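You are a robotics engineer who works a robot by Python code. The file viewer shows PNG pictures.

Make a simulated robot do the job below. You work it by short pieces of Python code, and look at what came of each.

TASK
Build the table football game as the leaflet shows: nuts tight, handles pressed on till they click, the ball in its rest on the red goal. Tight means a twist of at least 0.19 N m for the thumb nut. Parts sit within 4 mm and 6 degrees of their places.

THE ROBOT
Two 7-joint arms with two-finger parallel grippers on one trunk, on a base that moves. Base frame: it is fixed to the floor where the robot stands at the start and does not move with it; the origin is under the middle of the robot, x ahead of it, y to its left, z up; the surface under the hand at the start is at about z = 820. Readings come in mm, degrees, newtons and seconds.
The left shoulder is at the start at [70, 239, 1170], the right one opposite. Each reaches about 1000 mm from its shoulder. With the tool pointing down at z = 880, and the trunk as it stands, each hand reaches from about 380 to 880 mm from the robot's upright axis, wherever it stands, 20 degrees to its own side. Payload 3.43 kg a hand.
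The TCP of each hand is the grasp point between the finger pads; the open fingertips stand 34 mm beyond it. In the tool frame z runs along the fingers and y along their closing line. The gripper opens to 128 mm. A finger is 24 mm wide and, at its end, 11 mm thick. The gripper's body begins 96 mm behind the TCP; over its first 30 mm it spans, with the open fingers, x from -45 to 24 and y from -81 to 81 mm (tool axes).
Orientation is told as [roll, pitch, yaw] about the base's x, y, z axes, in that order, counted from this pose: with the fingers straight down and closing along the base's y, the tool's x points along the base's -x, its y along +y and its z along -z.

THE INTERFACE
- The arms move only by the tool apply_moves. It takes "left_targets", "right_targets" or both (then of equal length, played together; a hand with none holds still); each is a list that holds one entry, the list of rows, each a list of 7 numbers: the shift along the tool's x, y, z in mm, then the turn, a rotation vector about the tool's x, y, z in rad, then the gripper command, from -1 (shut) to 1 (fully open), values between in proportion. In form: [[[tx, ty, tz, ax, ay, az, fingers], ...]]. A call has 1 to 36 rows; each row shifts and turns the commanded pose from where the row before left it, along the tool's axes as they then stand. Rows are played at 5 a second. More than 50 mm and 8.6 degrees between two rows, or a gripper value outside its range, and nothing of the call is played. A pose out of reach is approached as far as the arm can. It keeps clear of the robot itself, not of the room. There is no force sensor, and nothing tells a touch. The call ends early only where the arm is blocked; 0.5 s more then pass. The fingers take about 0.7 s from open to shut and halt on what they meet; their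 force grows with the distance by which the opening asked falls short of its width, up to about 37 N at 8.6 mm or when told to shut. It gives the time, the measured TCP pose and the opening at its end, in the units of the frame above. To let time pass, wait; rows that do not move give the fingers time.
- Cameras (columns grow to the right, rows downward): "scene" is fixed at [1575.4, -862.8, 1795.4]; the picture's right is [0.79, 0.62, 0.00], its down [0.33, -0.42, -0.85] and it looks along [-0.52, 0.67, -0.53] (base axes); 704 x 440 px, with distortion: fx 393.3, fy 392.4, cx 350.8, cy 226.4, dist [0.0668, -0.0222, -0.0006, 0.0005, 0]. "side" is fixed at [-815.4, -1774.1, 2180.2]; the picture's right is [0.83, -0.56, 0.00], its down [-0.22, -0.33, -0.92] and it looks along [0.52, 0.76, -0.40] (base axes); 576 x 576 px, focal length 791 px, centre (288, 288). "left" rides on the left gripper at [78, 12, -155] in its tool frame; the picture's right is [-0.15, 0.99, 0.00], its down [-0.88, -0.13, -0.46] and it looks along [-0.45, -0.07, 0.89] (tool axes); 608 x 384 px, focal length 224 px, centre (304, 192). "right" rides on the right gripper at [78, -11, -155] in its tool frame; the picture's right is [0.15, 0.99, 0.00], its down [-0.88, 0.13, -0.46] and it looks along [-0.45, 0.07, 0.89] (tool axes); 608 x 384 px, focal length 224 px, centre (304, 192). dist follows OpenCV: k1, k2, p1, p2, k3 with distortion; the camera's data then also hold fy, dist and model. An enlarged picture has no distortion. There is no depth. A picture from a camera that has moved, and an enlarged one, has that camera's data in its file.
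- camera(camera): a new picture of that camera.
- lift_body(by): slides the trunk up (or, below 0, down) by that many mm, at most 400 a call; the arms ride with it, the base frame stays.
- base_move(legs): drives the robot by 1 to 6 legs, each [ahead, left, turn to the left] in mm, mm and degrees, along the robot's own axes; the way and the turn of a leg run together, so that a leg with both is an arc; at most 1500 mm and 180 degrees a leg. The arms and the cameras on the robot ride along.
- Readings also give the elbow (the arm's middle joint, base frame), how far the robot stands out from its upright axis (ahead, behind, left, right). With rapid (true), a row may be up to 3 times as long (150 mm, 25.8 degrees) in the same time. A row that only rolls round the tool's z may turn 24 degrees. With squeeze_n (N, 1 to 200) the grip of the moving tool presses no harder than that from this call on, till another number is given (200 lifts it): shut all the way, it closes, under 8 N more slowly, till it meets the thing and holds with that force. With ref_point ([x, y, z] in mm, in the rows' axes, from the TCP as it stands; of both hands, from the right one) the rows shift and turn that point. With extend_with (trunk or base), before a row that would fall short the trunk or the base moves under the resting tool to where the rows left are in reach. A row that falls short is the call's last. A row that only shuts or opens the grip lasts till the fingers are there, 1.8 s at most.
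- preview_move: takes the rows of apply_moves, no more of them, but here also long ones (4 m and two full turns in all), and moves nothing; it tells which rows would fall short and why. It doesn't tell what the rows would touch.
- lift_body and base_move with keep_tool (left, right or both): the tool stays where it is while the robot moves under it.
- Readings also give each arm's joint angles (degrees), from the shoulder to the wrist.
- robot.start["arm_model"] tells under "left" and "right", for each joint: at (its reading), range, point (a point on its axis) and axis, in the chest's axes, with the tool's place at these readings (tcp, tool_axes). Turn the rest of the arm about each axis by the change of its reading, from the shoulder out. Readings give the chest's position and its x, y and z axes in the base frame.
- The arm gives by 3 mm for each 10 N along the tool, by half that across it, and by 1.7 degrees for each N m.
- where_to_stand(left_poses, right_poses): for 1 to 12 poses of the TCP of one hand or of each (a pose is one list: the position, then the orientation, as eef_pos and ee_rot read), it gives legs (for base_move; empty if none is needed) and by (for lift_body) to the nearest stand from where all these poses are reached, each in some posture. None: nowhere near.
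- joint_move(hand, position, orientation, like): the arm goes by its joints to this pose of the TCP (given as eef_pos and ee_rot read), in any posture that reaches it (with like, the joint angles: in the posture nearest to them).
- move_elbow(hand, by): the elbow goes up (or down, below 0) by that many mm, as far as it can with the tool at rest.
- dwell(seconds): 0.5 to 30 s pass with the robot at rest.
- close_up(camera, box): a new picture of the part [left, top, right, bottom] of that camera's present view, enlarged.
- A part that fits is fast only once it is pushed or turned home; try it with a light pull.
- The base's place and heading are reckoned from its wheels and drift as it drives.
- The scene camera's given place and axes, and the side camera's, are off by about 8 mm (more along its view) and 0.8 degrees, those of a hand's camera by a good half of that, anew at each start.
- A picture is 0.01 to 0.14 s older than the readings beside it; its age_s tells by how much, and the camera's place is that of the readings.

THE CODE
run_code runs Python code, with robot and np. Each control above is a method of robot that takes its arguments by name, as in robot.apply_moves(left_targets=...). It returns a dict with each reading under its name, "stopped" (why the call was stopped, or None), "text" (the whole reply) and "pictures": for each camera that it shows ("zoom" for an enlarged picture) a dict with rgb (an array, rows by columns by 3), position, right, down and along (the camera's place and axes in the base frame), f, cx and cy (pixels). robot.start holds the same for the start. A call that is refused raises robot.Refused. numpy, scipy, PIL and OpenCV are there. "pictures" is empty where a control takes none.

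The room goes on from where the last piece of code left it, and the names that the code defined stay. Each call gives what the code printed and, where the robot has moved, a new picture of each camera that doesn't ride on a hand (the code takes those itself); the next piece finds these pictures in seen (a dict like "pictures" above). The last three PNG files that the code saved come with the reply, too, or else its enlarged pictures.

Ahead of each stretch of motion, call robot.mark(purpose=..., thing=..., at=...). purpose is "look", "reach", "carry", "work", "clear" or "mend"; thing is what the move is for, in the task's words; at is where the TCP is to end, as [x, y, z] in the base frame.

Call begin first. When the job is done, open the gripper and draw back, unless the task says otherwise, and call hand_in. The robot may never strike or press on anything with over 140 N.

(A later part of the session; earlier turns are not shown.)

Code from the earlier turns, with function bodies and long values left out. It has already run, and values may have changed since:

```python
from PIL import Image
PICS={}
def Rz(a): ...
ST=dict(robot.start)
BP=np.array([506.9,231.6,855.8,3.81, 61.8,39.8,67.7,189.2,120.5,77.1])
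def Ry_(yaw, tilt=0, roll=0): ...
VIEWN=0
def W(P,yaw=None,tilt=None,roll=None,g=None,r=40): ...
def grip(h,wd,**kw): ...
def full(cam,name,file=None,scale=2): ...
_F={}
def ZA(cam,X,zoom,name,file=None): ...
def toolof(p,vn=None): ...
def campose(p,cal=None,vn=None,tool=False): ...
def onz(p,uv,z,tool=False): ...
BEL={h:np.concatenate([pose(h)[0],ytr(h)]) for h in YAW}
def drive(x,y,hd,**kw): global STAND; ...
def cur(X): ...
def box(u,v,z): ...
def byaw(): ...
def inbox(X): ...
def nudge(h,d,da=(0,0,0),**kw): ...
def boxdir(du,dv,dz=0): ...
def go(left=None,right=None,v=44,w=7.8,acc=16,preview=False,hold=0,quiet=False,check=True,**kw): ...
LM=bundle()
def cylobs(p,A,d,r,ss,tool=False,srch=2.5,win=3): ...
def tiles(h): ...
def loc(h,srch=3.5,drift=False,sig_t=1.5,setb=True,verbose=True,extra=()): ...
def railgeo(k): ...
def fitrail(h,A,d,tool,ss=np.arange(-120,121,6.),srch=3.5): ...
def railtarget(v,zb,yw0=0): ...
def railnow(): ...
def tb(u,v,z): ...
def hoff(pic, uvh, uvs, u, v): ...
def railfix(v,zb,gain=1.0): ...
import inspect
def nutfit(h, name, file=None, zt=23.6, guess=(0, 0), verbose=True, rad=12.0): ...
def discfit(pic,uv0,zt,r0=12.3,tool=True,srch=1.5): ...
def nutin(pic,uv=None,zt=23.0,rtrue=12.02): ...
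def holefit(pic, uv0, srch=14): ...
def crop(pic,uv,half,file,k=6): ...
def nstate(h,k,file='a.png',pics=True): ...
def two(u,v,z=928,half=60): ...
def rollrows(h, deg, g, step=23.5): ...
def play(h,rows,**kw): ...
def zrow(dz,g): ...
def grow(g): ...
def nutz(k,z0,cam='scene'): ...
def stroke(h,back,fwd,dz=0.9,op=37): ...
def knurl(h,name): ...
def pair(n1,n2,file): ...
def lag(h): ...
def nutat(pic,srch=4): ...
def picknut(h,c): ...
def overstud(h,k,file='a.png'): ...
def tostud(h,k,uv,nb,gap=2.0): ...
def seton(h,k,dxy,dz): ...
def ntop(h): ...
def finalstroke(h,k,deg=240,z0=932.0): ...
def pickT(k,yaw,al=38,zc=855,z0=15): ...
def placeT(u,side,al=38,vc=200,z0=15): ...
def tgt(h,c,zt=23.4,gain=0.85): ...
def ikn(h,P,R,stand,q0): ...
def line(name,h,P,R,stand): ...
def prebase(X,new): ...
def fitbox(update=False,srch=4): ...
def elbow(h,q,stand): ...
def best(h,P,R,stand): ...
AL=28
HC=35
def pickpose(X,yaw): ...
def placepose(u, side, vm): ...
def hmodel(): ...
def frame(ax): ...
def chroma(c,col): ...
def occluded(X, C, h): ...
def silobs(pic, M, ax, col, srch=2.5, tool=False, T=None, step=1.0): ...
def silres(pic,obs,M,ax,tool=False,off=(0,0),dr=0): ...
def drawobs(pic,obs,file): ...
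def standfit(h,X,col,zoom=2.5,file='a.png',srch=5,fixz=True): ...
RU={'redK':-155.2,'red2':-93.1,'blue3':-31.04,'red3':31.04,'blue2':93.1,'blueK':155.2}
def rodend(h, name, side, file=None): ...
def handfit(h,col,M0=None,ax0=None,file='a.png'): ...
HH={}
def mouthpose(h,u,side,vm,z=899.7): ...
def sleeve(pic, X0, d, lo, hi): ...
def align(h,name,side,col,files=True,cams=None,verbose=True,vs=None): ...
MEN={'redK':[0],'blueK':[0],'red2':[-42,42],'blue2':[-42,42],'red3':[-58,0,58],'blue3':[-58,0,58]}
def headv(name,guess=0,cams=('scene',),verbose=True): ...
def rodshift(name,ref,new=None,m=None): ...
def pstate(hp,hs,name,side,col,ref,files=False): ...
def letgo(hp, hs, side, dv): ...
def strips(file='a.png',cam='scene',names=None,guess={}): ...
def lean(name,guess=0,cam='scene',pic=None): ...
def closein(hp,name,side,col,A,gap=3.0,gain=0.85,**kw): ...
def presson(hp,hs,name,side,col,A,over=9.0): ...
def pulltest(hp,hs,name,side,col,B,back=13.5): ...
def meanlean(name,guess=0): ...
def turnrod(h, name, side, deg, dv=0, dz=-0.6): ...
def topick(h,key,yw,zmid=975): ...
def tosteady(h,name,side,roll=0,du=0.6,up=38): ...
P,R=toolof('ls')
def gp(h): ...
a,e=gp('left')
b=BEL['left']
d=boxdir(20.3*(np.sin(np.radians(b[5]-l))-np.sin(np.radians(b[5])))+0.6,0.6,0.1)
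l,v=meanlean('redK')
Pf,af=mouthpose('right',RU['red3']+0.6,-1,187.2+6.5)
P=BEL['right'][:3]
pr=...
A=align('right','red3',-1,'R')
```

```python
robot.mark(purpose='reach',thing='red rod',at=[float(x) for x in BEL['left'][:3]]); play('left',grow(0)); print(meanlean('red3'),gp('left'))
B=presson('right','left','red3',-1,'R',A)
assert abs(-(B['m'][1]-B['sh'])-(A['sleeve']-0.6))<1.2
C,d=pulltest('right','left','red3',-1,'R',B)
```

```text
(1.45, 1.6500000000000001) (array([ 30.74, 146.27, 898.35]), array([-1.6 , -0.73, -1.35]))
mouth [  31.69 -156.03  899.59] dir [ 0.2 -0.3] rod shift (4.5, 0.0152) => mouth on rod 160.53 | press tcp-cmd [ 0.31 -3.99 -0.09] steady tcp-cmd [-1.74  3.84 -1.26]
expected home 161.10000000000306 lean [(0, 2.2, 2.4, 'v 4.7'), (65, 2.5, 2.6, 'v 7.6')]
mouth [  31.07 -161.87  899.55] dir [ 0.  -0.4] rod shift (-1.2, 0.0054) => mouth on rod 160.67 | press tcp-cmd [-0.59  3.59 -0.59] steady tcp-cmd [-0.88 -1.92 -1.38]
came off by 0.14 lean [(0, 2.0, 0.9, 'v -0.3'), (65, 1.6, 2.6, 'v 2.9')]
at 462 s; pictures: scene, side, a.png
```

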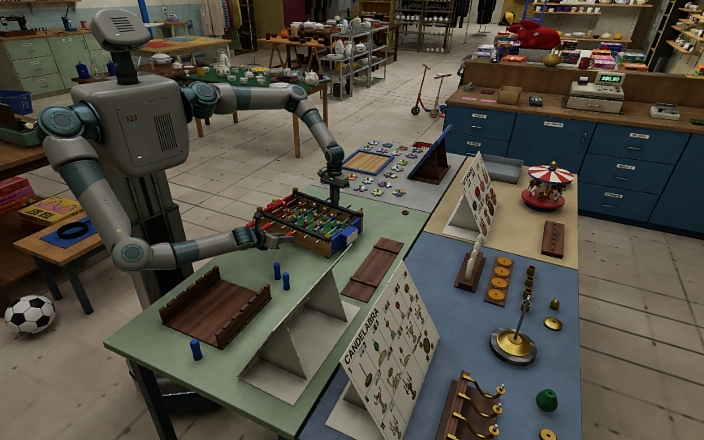

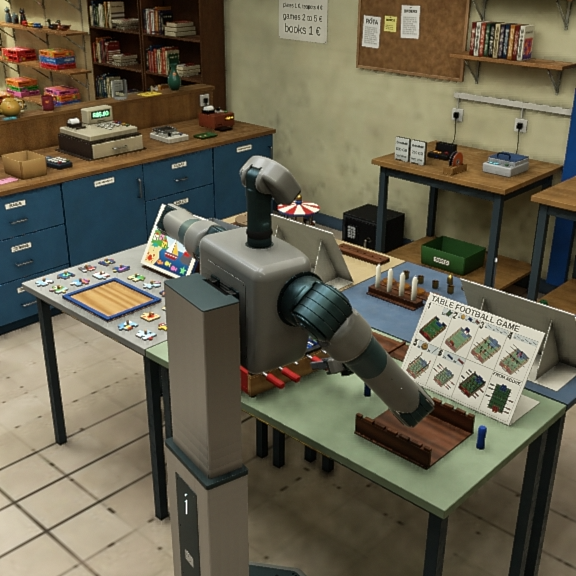

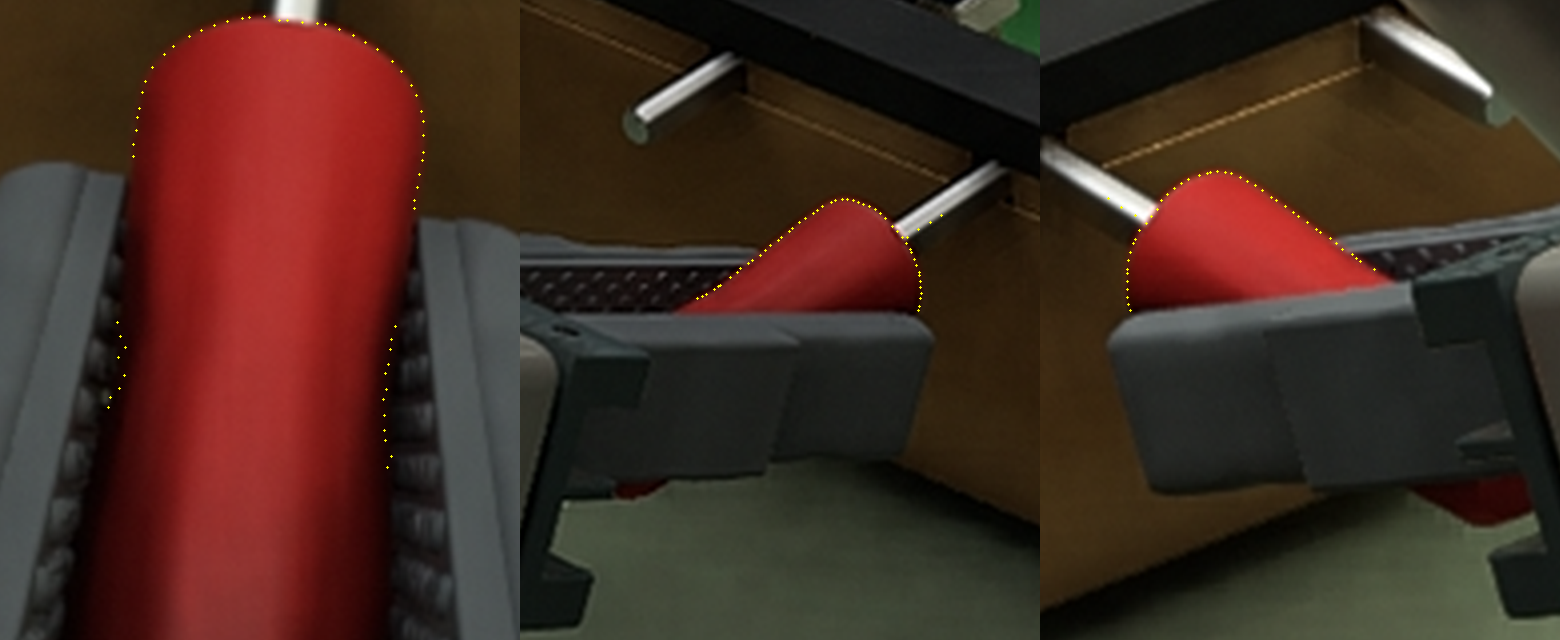

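```python
def release(hp,hs,name,side,dv=0,relax=4.2):
    mv={hp:[W(BEL[hp][:3]+boxdir(0,-side*relax+dv,0))]}
    if abs(dv)>0.01: mv[hs]=[W(BEL[hs][:3]+boxdir(0,dv,0))]
    go(**mv,v=3,acc=3,quiet=True)
    robot.mark(purpose='clear',thing='handle',at=[float(x) for x in BEL[hp][:3]])
    play(hp,grow(44)); print('handle let go',meanlean(name),gp(hs)); play(hs,grow(24)); r=meanlean(name); print('rod let go',r,gp(hs)); return r
def lean(name,guess=0,cam='scene',pic=None):
    u=RU[name]; out=[]
    if pic is None: ZA(cam,tb(u,0,895),6,'ln'); pic='ln'
    p=PICS[pic]; C,_=campose(p); R0=Rz(np.radians(BP[3])); up=np.array([0,0,1.])
    for m in {'redK':[0],'blueK':[0],'red2':[-40,40],'blue2':[-40,40],'red3':[0,68.2],'blue3':[0,68.2]}[name]:
        X=tb(u,m+guess,899.7); n=np.cross(X-C,up); n/=np.linalg.norm(n); nu,nv=n@R0[:,0],n@R0[:,1]
        def c(ss,r,off,srch): 
            o=cylobs(pic,X+n*off,up,r,ss,srch=srch,win=1.2); return float(np.median([(q[4]-X)@n for q in o])),min(q[3] for q in o)
        hd,q1=c([15,16,17],6.55,0,5); sh,q2=c([-18.5,-17.5],9.4,0,5); lg,q3=c([-31,-30,-29],6.0,sh+(sh-hd)*12/34,1.6)
        th=np.arcsin((hd-lg)/nu/46); out.append((m,round(float(np.degrees(th)),1),round(float(np.degrees((hd-sh)/nu/34)),1),'v %.1f'%((hd-nu*np.sin(th)*16)/nv+guess)))
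    return out
release('right','left','red3',-1)
X=cur(LM['hB3']); yw=-40; Pp=pickpose(X,yw); zt=Ry_(yw,AL)[:,2]; PL=BEL['left'][:3]; b=Pp-zt*95; b[2]=975
pl=[W(PL+[0,0,90],r=40),W([690,20,1030],25,14,0,g=50,r=150),W(b,yw,AL,0,r=50),W(Pp,yw,AL,0)]
P=BEL['right'][:3]; zc=Ry_(*BEL['right'][3:6])[:,2]; a=P-zc*45; a[2]=970
pr=[W(a,r=35),W([440,-640,1010],-86,0,0,g=24)]
go(left=pl,preview=True); go(right=pr,preview=True); go(left=pl,right=pr,preview=True); strips('a.png')
```

```text
handle let go (1.5, 0.25) (array([ 31.27, 146.26, 898.34]), array([-1.07, -0.74, -1.36]))
rod let go (3.1, 0.4) (array([ 31.63, 146.48, 898.86]), array([-0.71, -0.52, -0.84]))
29 rows: every row is in reach
20 rows: every row is in reach
29 rows: every row is in reach
redK nu 0.72 nv 0.70
red2 nu 0.75 nv 0.67
blue3 nu 0.75 nv 0.66
red3 nu 0.77 nv 0.63
blue2 nu 0.80 nv 0.60
blueK nu 0.81 nv 0.58
at 465 s; pictures: scene, side, a.png
```

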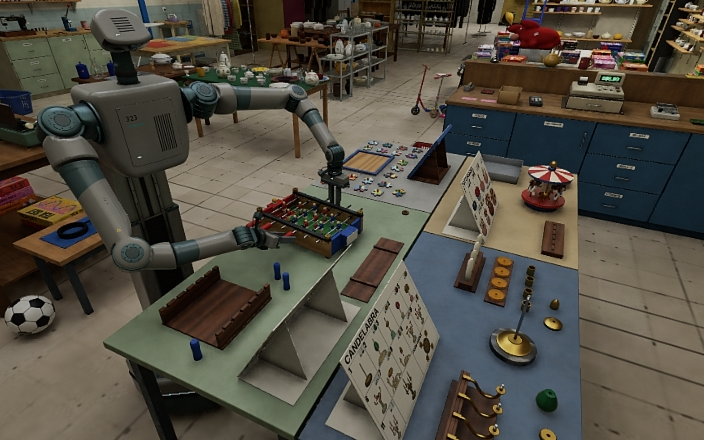

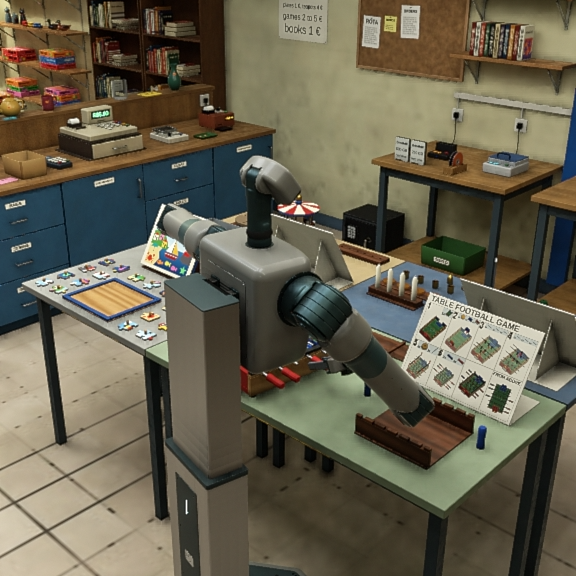

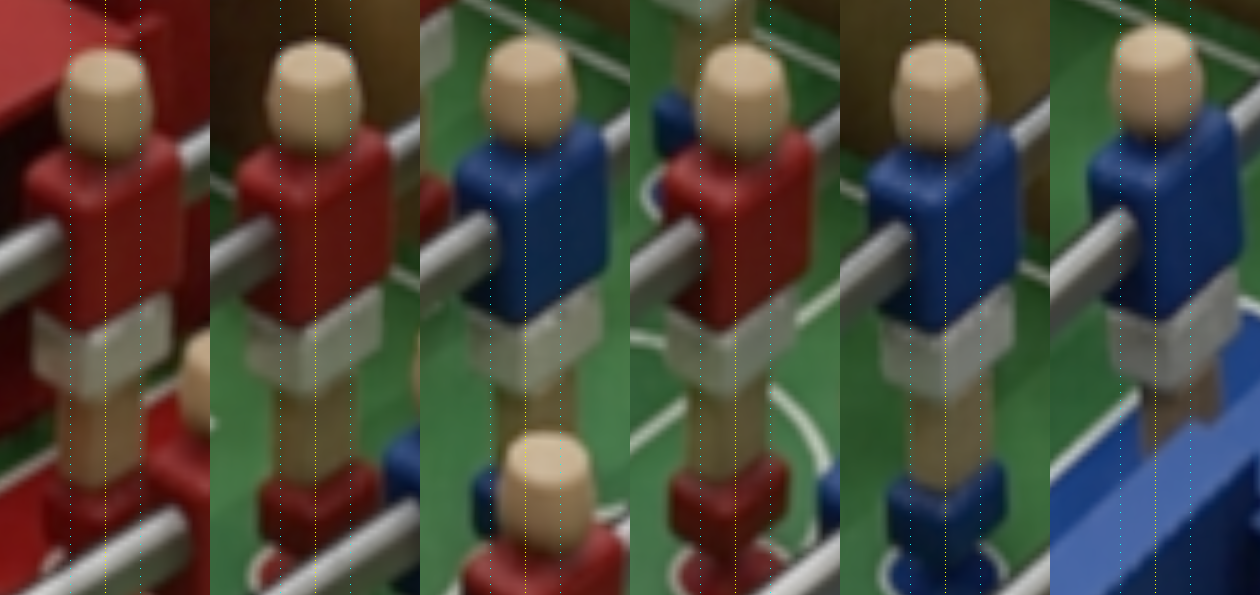

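```python
robot.mark(purpose='reach',thing='blue handle',at=[float(x) for x in Pp])
go(left=pl,right=pr)
M2,obs=standfit('left',X,'B',zoom=3,srch=5); P,R=toolof('hs'); print('crossing in tool',(M2+[0,0,HC]-P)@R)
print([ (n,meanlean(n)) for n in RU])
```

```text
left n 29 err [ 0.39  1.74 -3.46] [ 0.2 -0.1 -0. ]
left [ 732.3 -499.8  858.3] [-39.8  27.9  -0. ] w 49.7 q [61.5, -15.4, -101.8, 51.3, -130.4, 48.5, -136.1]
t 472.2 stopped None base [99.4, -231.6, -0.3] chest z 1390.0
right n 29 err [-1.3  3.2  1. ] [ 0.1 -0.3  0.1]
right [ 438.7 -636.8 1011. ] [-85.9  -0.3   0.1] w 25.2 q [52.8, 83.6, -80.0, 138.3, -113.5, 75.3, -36.7]
t 472.2 stopped None base [99.4, -231.6, -0.3] chest z 1390.0
standing at [ 734.74 -503.05  818.53] n 166 rms 0.61 sd [0.08 0.07 0.08]
crossing in tool [-1.86 -0.6   6.12]
[('redK', (1.15, 0.0)), ('red2', (0.05, 0.39999999999999997)), ('blue3', (-1.9500000000000002, 1.45)), ('red3', (1.85, 0.2)), ('blue2', (-2.5, -0.7)), ('blueK', (-5.0, 2.6))]
at 472 s; pictures: scene, side, a.png
```

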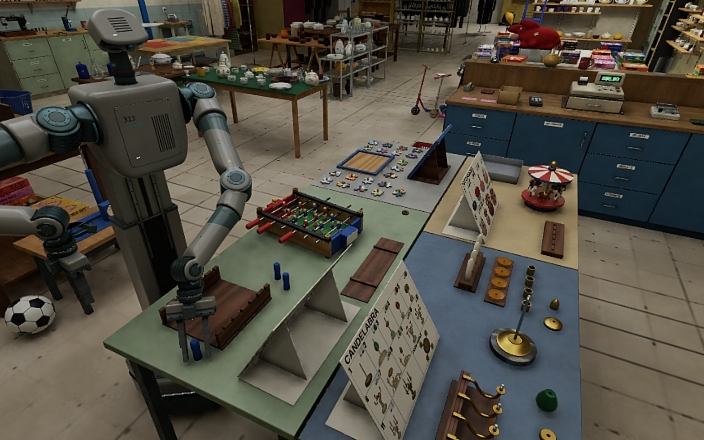

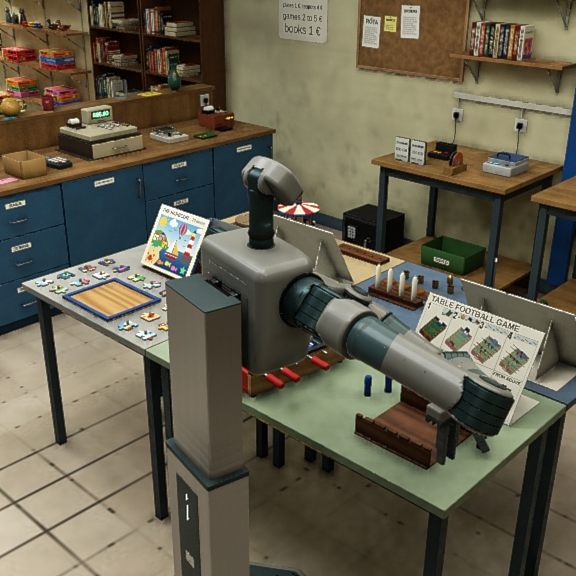

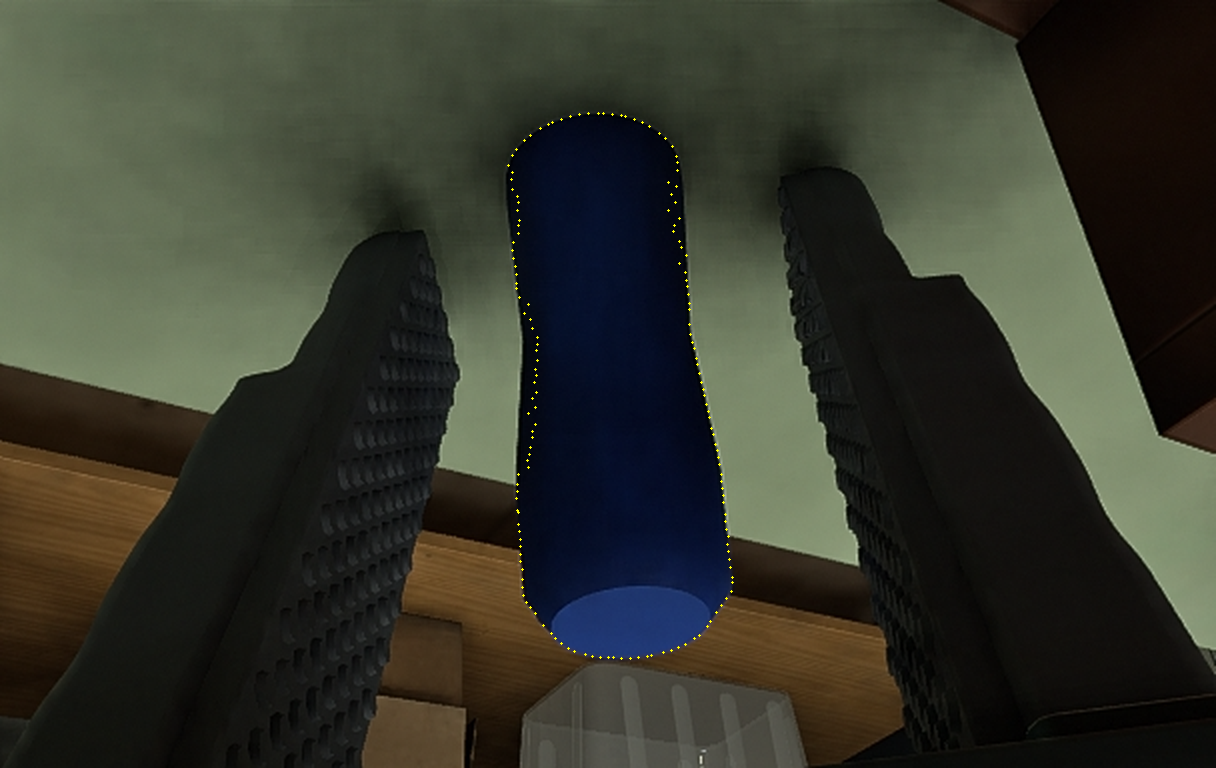

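```python
src=inspect.getsource(silobs).replace("ins=f>th;","ins=(f>th)|(pr.max(1)<15);").replace("chroma(ci,col)<th or chroma(co,col)>th","(chroma(ci,col)<th and ci.max()>=22) or chroma(co,col)>th or co.max()<20")
exec(src)
M2,obs=standfit('left',X,'B',zoom=3,srch=5); P,R=toolof('hs'); print('crossing in tool',(M2+[0,0,HC]-P)@R)
def takeHH(h,M2):
    P,R=toolof('hs'); ax=R[2].copy(); ax[1]=0; Mt=(M2-P)@R; Mt[1]=0; HH[h]=(Mt,ax/np.linalg.norm(ax)); print('in hand',HH[h])
takeHH('left',M2); grip('left',0)
SBs=np.array([130.,110.,-3.]); dh=ST['robot x, y, heading'][2]-SBs[2]
Pf,af=mouthpose('left',RU['blueK'],1,225); Pf[2]=1005; WLp=prebase(Pf,SBs); WRp=prebase(box(RU['blueK'],-150,1005),SBs); print(WLp,WRp,af)
P=BEL['left'][:3]
pl=[W(P+[-10,10,130],-38,AL-4,0,r=60),W([690,-100,1030],30,-15,0,r=150),W(WLp,af[0]+dh,af[1],0)]
pr=[W([470,-590,1010],r=60),W(WRp,byaw()-90+dh,0,0,g=24)]
go(left=pl,right=pr,preview=True)
for u in(-31,93,155): print(u,best('left',*placepose(u,1,200),(*SBs,1390)),'|',best('right',box(u,-147,920),Ry_(byaw()-90),(*SBs,1390)))
for k in('hB1','hB2'): print(k,[best('left',pickpose(cur(LM[k]),y),Ry_(y,AL),(*SBs,1390)) for y in(-30,-10)])
```

```text
standing at [ 734.37 -502.79  818.82] n 160 rms 0.13 sd [0.07 0.07 0.07]
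crossing in tool [-1.59 -0.64  5.65]
in hand (array([14.77,  0.  , 36.6 ]), array([-0.47,  0.  , -0.88]))
left [ 732.8 -501.1  858.7] [-39.8  27.8   0.1] w 23.6 q [61.5, -15.6, -101.8, 51.0, -130.2, 48.6, -136.3]
t 473.5 stopped None base [99.4, -231.6, -0.3] chest z 1390.0
[ 600.26  189.12 1005.  ] [ 647.15 -222.47 1005.  ] [np.float64(93.79976338036852), np.float64(-62.13143439670903), 0]
27 rows: every row is in reach
-31 m38 [3, 79, -58, 98, -21, 47, -134] ez1283 | m23 [65, 16, -106, 121, -122, 84, 13] ez1206
93 m53 [20, 69, -58, 82, -32, 59, -119] ez1226 | m38 [71, 15, -104, 103, -113, 77, -4] ez1246
155 m51 [34, 64, -69, 71, -30, 64, -118] ez1217 | m36 [70, 13, -99, 91, -110, 78, -15] ez1239
hB1 ['m19 [65, -4, -114, 88, -145, 64, -94] ez1203', 'm14 [65, -9, -114, 83, -143, 74, -75] ez1204']
hB2 ['m17 [65, -6, -110, 73, -139, 57, -105] ez1206', 'm11 [65, -12, -111, 69, -138, 66, -86] ez1209']
at 473 s; pictures: scene, side, a.png
```

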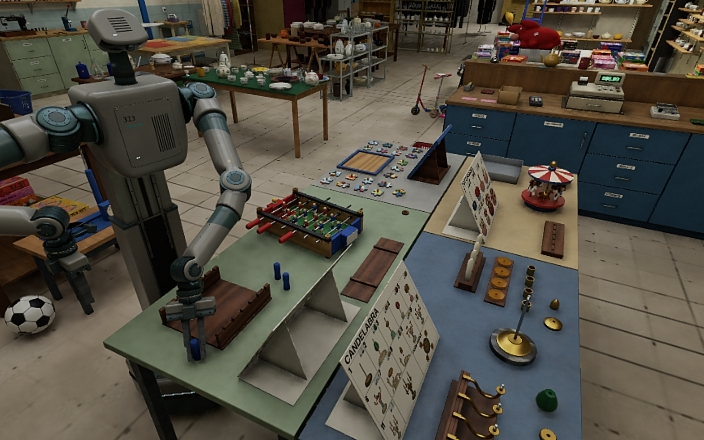

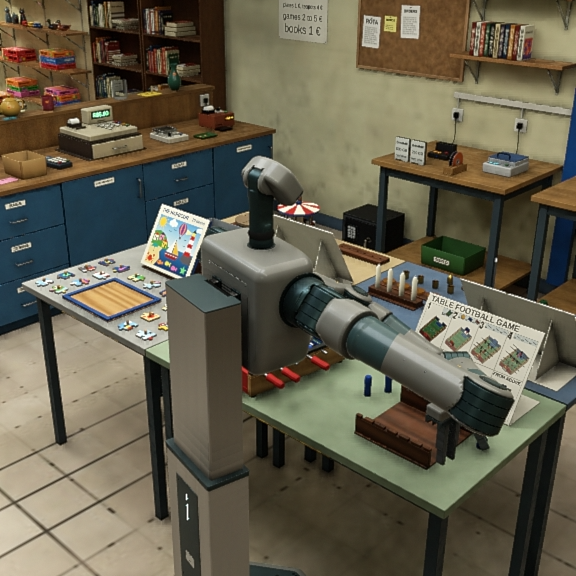

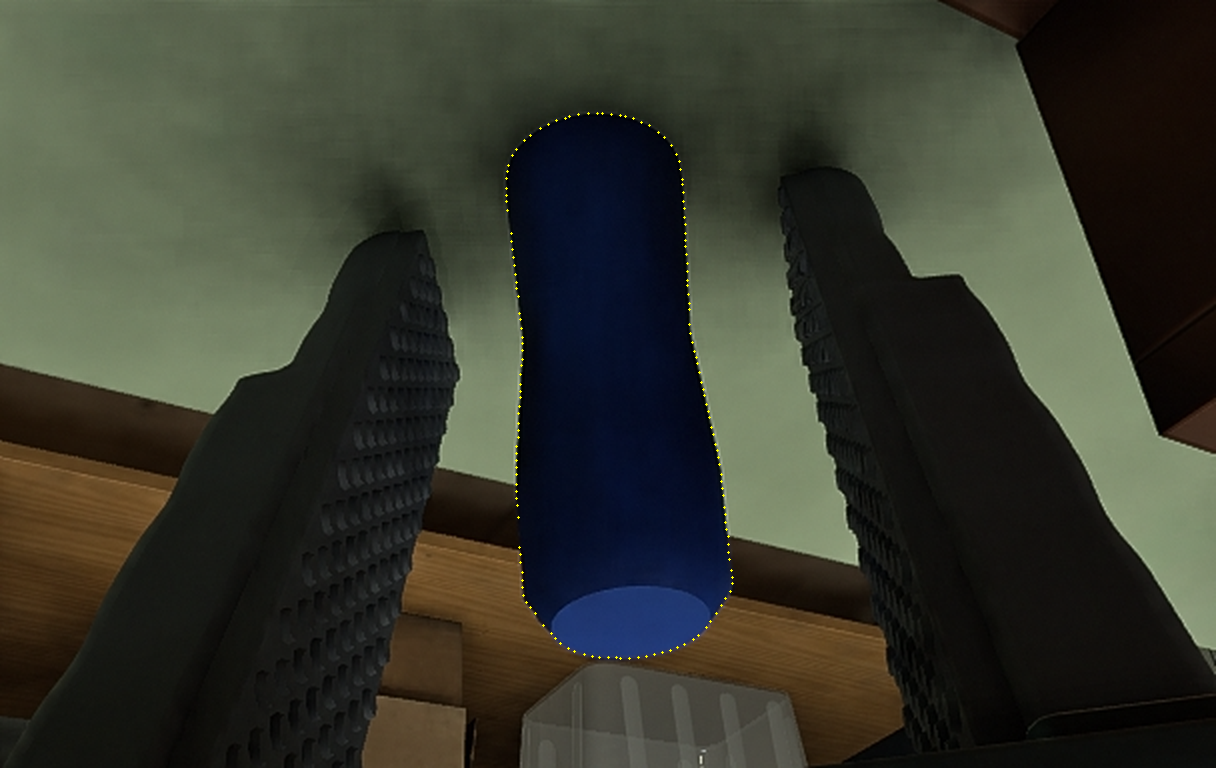

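```python
print('puzzle stand feet',[onz('s11',uv,822).round() for uv in((815,357),(878,368),(900,335))],'disc',onz('s11',(810,424),830).round())
feet=np.array([onz('s11',uv,822) for uv in((815,357),(878,368))]); assert feet[:,1].min()>860
robot.mark(purpose='carry',thing='blue handle',at=[float(x) for x in mouthpose('left',RU['blueK'],1,197)[0]])
go(left=pl,right=pr)
drive(*SBs)
loc('right',srch=12,drift=True,setb=False); loc('right',setb=False); loc('left',setb=False)
full('left','lf','a.png'); full('right','rf','b.png')
```

```text
puzzle stand feet [array([ 563., 1012.,  822.]), array([ 740., 1066.,  822.]), array([ 683., 1326.,  822.])] disc [766. 649. 830.]
left n 27 err [-0.26  0.78  0.5 ] [ 0.6  -0.07  0.6 ]
left [ 600.   189.9 1005.5] [ 97.1 -62.2   0.6] w 23.6 q [31.6, 72.6, -56.6, 83.4, -34.3, 65.8, -106.2]
t 480.0 stopped None base [99.4, -231.6, -0.3] chest z 1388.9
right n 27 err [-0.75  0.97  0.7 ] [-0.2 -0.2  0. ]
right [ 646.4 -221.5 1005.7] [-83.7  -0.2   0. ] w 25.2 q [67.2, 15.3, -82.4, 99.1, -111.8, 94.2, -15.1]
t 480.0 stopped None base [99.4, -231.6, -0.3] chest z 1388.9
left [ 656.6  498.7 1005.4] [ 93.6 -62.1   0.1] w 23.6 q [31.5, 72.7, -56.6, 83.7, -34.3, 65.5, -106.3]
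right [ 682.2   87.3 1006.2] [-86.6   0.    0.2] w 25.2 q [67.2, 15.3, -82.4, 99.0, -111.8, 94.3, -15.1]
t 482.8 stopped None base [136.7, 105.3, -3.4] chest z 1387.8
right loc n 80 inl 80 fix [ 0.    0.    0.29  0.    0.03 -0.  ] sd [0.6  0.6  0.27] drift [-1.11 -6.64 -0.39] actual-cmd [ 0.62  0.12 -0.54  0.01 -0.02 -0.13]
right loc n 80 inl 80 fix [-0.02  0.03  0.34 -0.    0.02  0.  ] sd [0.15 0.22 0.29] drift [-1.11 -6.64 -0.39] actual-cmd [ 0.61  0.14 -0.48  0.01 -0.02 -0.12]
left loc n 106 inl 103 fix [ 1.    0.6   0.02 -0.    0.03  0.05] sd [0.2  0.18 0.17] drift [-1.11 -6.64 -0.39] actual-cmd [ 0.89  1.5   0.21  0.04 -0.04  0.02]
at 483 s; pictures: scene, side, a.png, b.png
```

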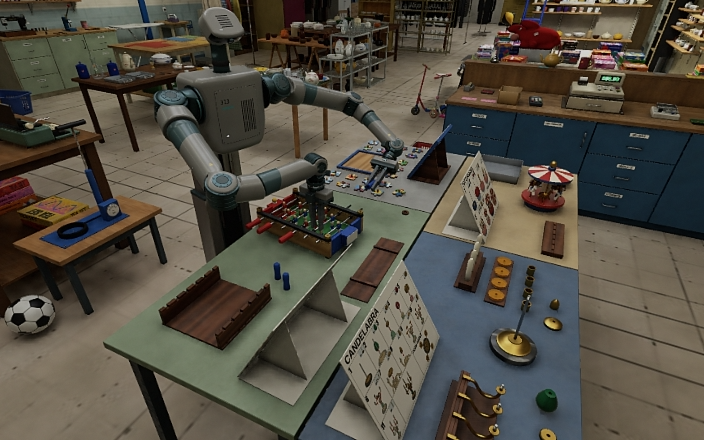

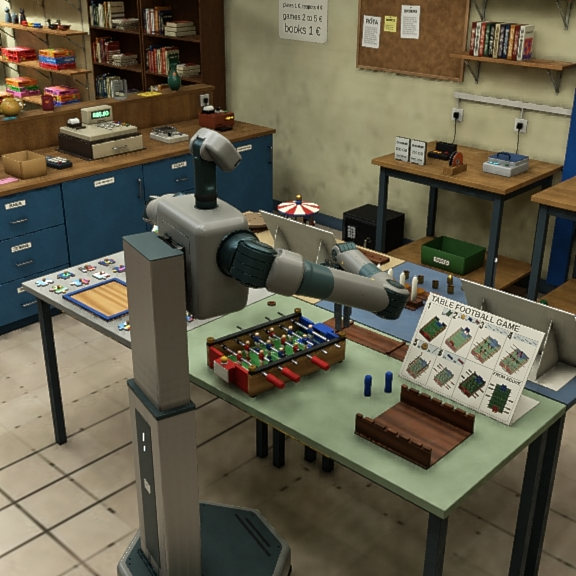

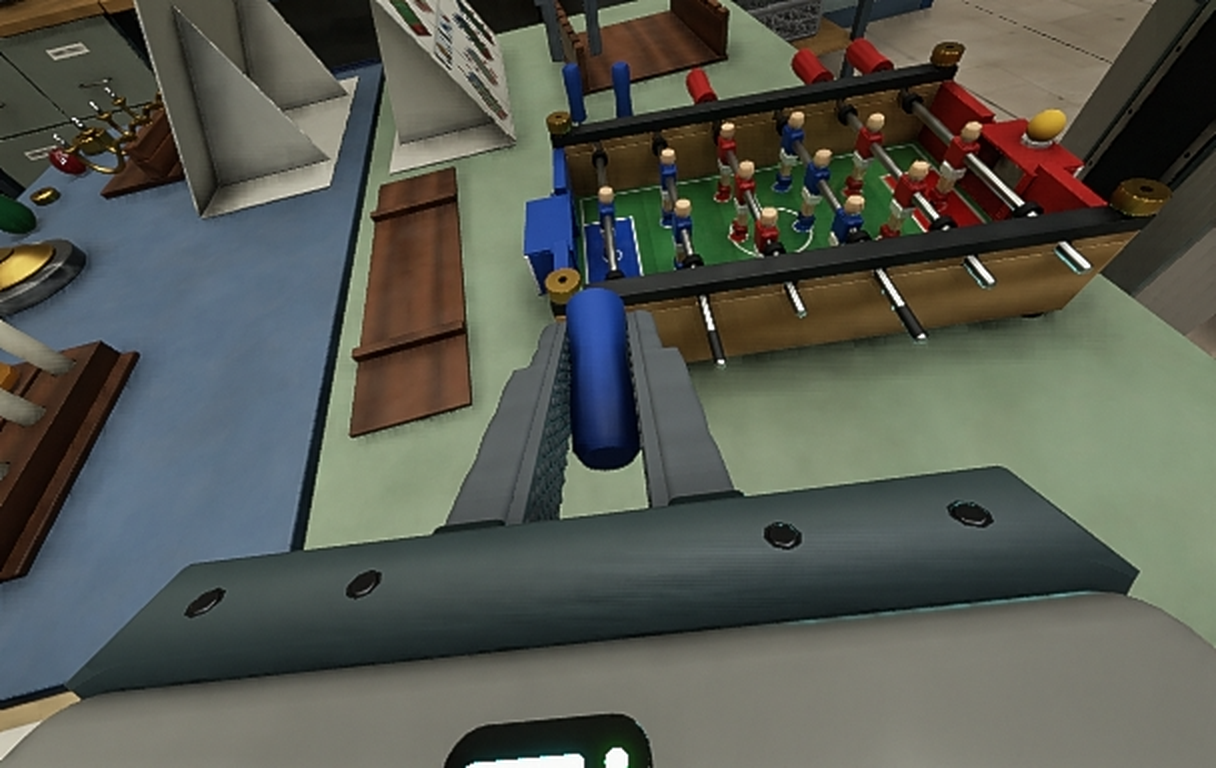

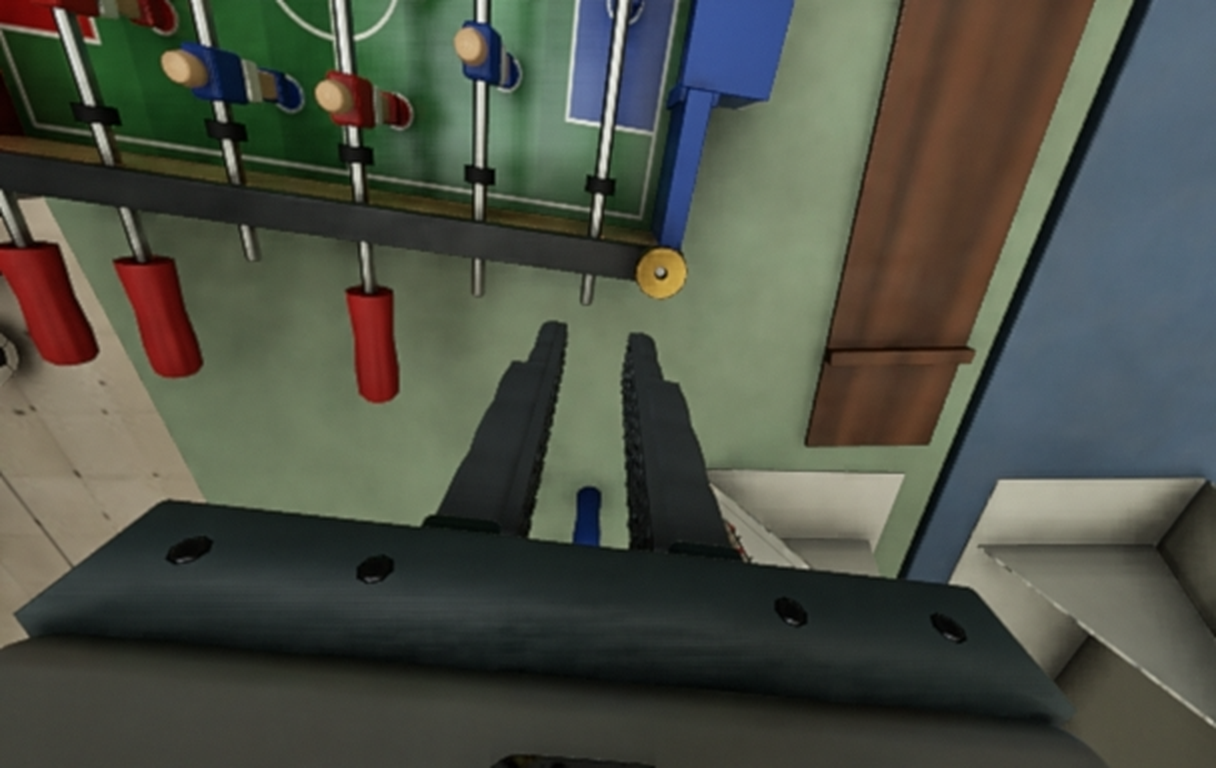

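```python
print(lean('blueK',2.5),lean('blueK',2.5,cam='side'))
Pf,af=mouthpose('left',RU['blueK'],1,198); Pf=Pf-[0.9,1.0,0]
roll=-4; S=box(RU['blueK']+20.3*np.sin(np.radians(roll)),-147,920)-[0.6,0.1,0]; yw=byaw()-90
go(left=[W(Pf+boxdir(0,25,4),*af,r=20),W(Pf,*af)],right=[W(S+[0,0,35],yw,0,-roll,r=14),W(S,yw,0,-roll,g=24)],v=24)
uu,ve,T=rodend('right','blueK',-1,'b.png'); print(gp('right'))
A=align('left','blueK',1,'B')
```

```text
[(0, -5.8, -4.9, 'v 2.5')] [(0, -5.0, -5.0, 'v 3.9')]
left n 7 err [ 1.85  1.14 -0.65] [-0.07  0.13  0.1 ]
left [652.2 474.1 903.1] [ 93.5 -62.    0.1] w 23.6 q [26.6, 63.2, -57.4, 74.3, -36.7, 63.7, -113.7]
t 484.6 stopped None base [136.8, 105.3, -3.5] chest z 1387.6
right n 7 err [-0.15 -0.76 -1.4 ] [-0.37  0.1  -0.  ]
right [673.   89.5 918.6] [-86.8   0.1   4. ] w 25.2 q [60.9, 15.0, -87.9, 96.8, -122.6, 86.8, -14.5]
t 484.6 stopped None base [136.8, 105.3, -3.5] chest z 1387.6
blueK u [154.9 154.9 154.9 154.9] far edge v 153.0 tcp in box [ 153.58 -147.63  918.87]
(array([ 154.99, -147.65,  898.62]), array([ 0.39, -0.58, -1.13]))
blueK mouth [155.92 199.38 899.12] (by hand pose [155.85 198.31 898.88] ) dir deg [0.06 0.4 ] rod u,z [154.79 899.88] sleeve {'a_left': np.float64(165.7), 'a_scene': np.float64(175.3), 'a_side': np.float64(166.8)}
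  mouth-rod (u,z) [ 1.13 -0.76] sd [0.08 0.1 ] n {'a_left': (47, 7), 'a_scene': (64, 3), 'a_side': (71, 7)} offs [-0.19 -0.15 -0.49  0.11 -0.41 -0.13] tcp-cmd (box) [ 1.61  1.25 -0.79]
at 485 s; pictures: scene, side, b.png, a.png
```

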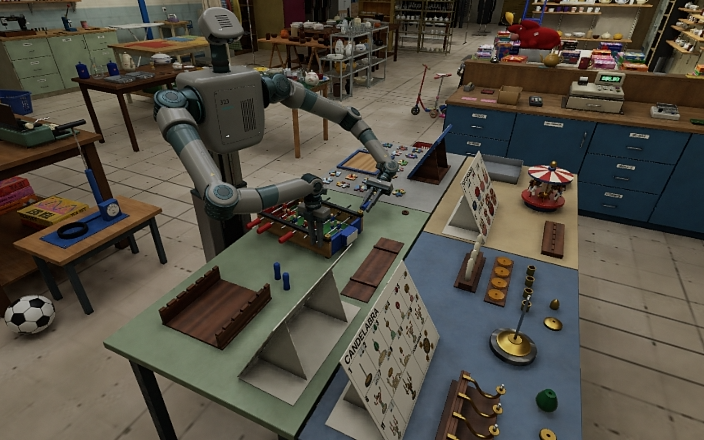

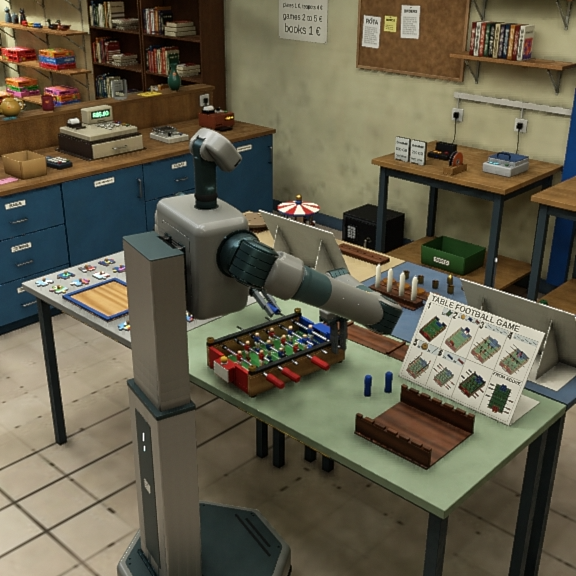

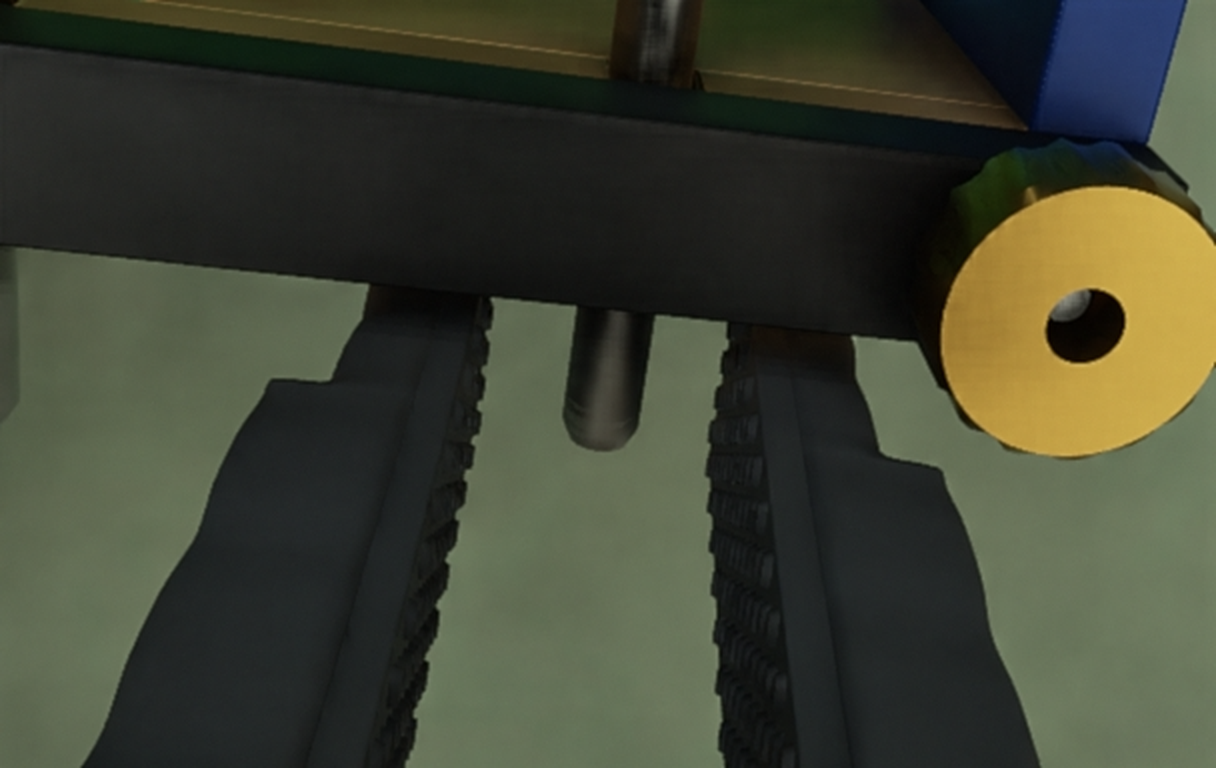

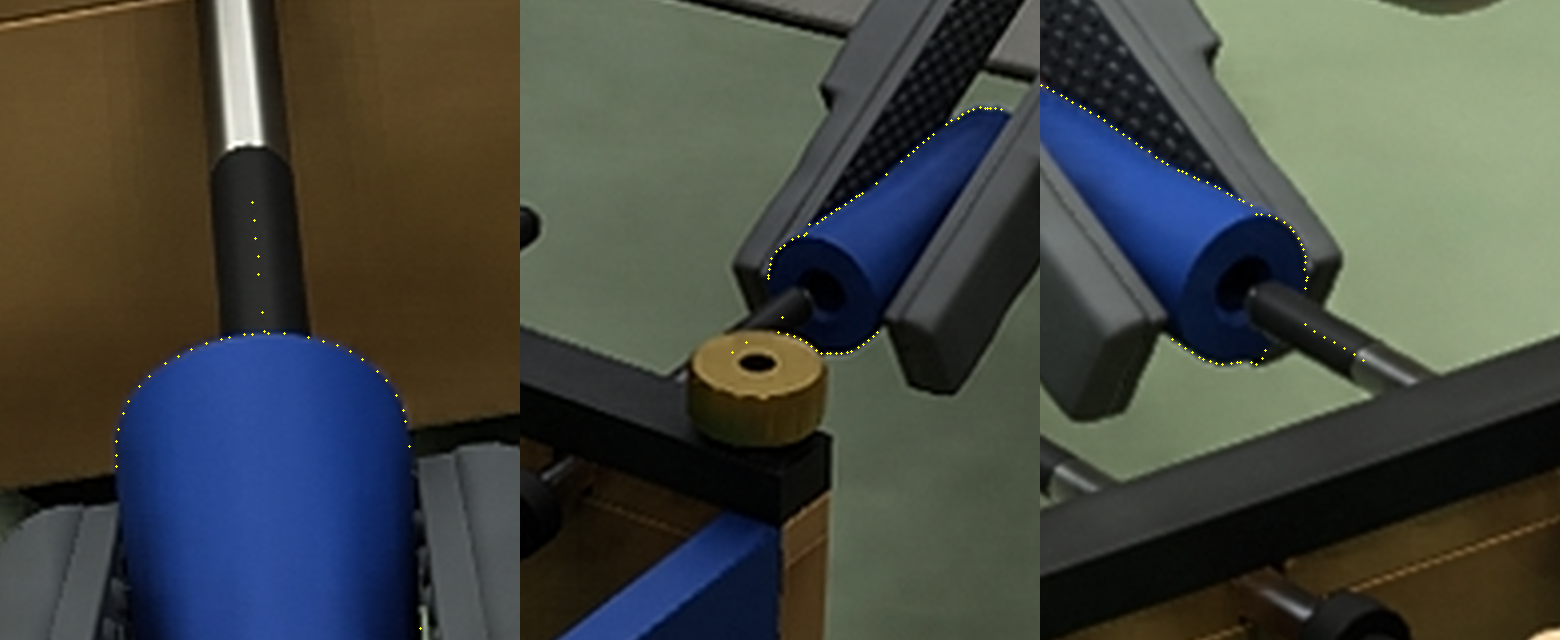

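```python
RC='side'
def meanlean(name,guess=0,cam=None):
    o=lean(name,guess,cam or RC); return round(float(np.median([q[1] for q in o]+[q[2] for q in o])),1),round(float(np.median([float(q[3][2:]) for q in o])),1)
src=inspect.getsource(rodshift).replace("ZA('scene'","ZA(RC"); exec(src)
src=inspect.getsource(presson).replace("lean(name,B['sh'])","meanlean(name,B['sh'])"); exec(src)
src=inspect.getsource(pulltest).replace("lean(name,C['sh'])","meanlean(name,C['sh'])"); exec(src)
robot.mark(purpose='reach',thing='blue rod',at=[float(x) for x in BEL['right'][:3]]); play('right',grow(0)); l,v=meanlean('blueK',3); print('gripped',l,v,gp('right'))
turnrod('right','blueK',-1,-l,dv=-3.1,dz=0); print('turned',meanlean('blueK'),meanlean('blueK',cam='scene'),gp('right'))
ZA(RC,tb(RU['blueK'],0,915),6,'ref')
robot.mark(purpose='carry',thing='blue handle',at=[float(x) for x in BEL['left'][:3]+boxdir(0,-8)])
A=align('left','blueK',1,'B',cams=('side',),files=False)
A=closein('left','blueK',1,'B',A,gap=4,gain=0.7,cams=('side',))
```

```text
gripped -5.0 3.0 (array([ 155.77, -147.96,  898.26]), array([ 1.17, -0.9 , -1.49]))
turned (-0.1, 0.1) (-1.5, -0.7) (array([ 154.92, -151.36,  899.23]), array([ 0.32, -1.19, -0.52]))
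blueK mouth [156.35 199.37 899.1 ] (by hand pose [156.34 197.92 899.02] ) dir deg [0.25 0.13] rod u,z [155.73 900.4 ] sleeve {'a_left': np.float64(161.1), 'a_side': np.float64(163.0)}
  mouth-rod (u,z) [ 0.62 -1.3 ] sd [0.13 0.15] n {'a_left': (46, 8), 'a_side': (71, 8)} offs [-0.23 -0.55 -0.24 -0.16] tcp-cmd (box) [ 2.12  0.86 -0.66]
blueK mouth [154.45 189.36 899.69] (by hand pose [154.62 188.94 899.64] ) dir deg [0.04 0.34] rod u,z [155.75 899.76] sleeve {'a_left': np.float64(161.5), 'a_side': np.float64(161.8)}
  mouth-rod (u,z) [-1.3  -0.07] sd [0.12 0.16] n {'a_left': (62, 6), 'a_side': (66, 6)} offs [-0.42  0.17 -0.79 -0.64] tcp-cmd (box) [ 0.84 -0.05 -0.94]
at 488 s; pictures: scene, side, a.png
```

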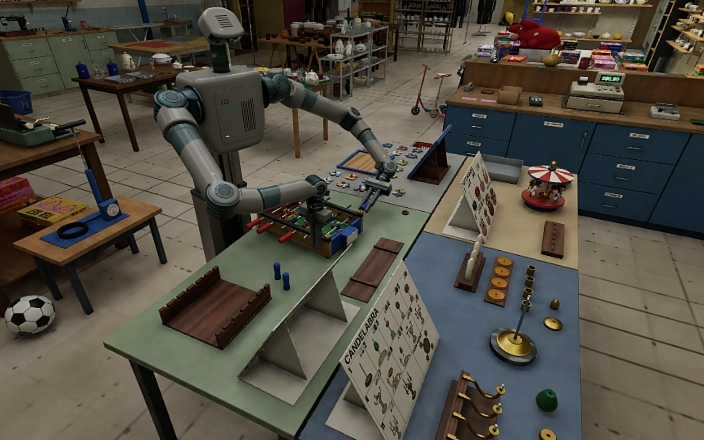

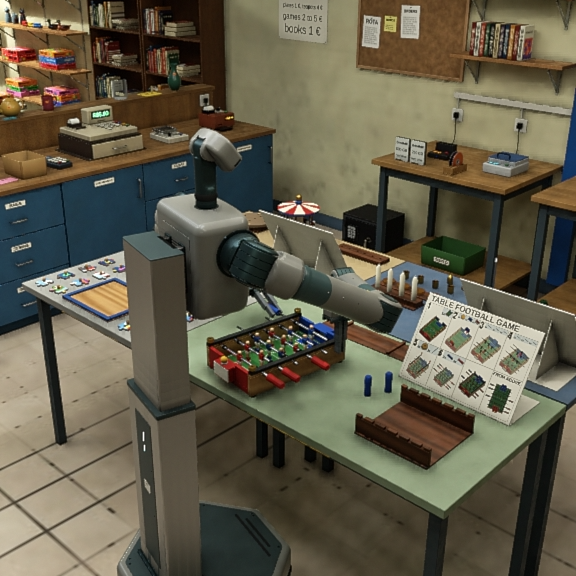

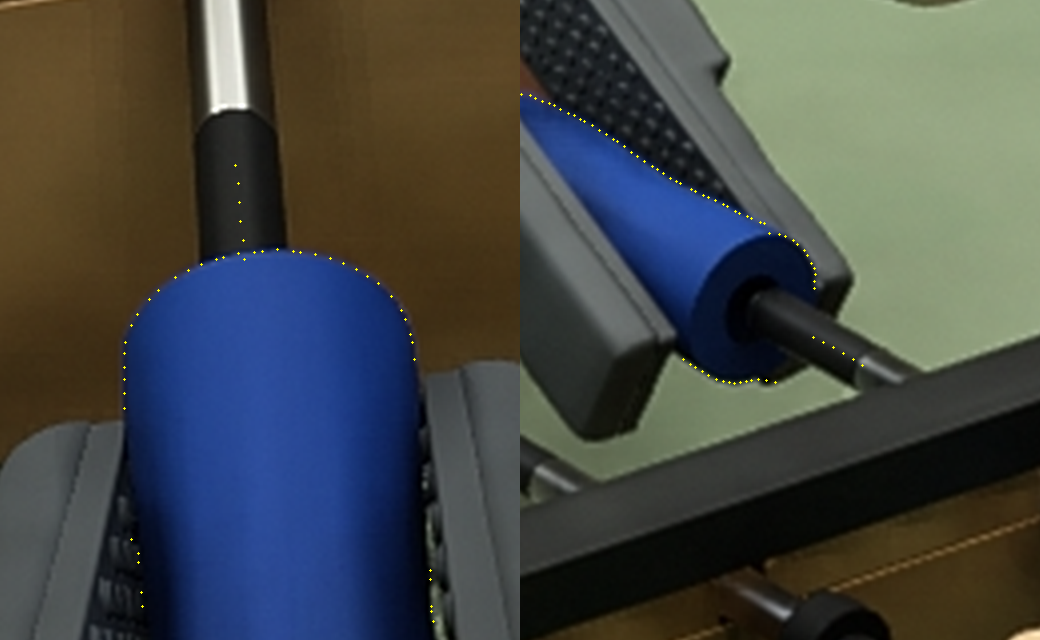

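```python
CAMS=('side',)
src=inspect.getsource(align).replace("(('scene','side') if cams is None else cams)","(CAMS if cams is None else cams)"); exec(src)
A['e']=A['e']*1.4
B=presson('left','right','blueK',1,'B',A)
assert abs((B['m'][1]-B['sh'])-(A['sleeve']-0.6))<1.4
C,d=pulltest('left','right','blueK',1,'B',B)
```

```text
mouth [155.07 157.74 900.92] dir [0.1 0.6] rod shift (-3.8, 0.0096) => mouth on rod 161.54 | press tcp-cmd [0.57 5.42 0.31] steady tcp-cmd [ 0.31 -4.59 -1.41]
expected home 161.05000000000305 lean (0.6, -3.3)
mouth [155.27 163.22 900.88] dir [0.2 0.3] rod shift (1.7, 0.0051) => mouth on rod 161.52 | press tcp-cmd [ 0.77 -2.57 -0.18] steady tcp-cmd [ 0.34  0.67 -0.43]
came off by -0.02 lean (-0.6, 2.0)
at 491 s; pictures: scene, side, a.png
```

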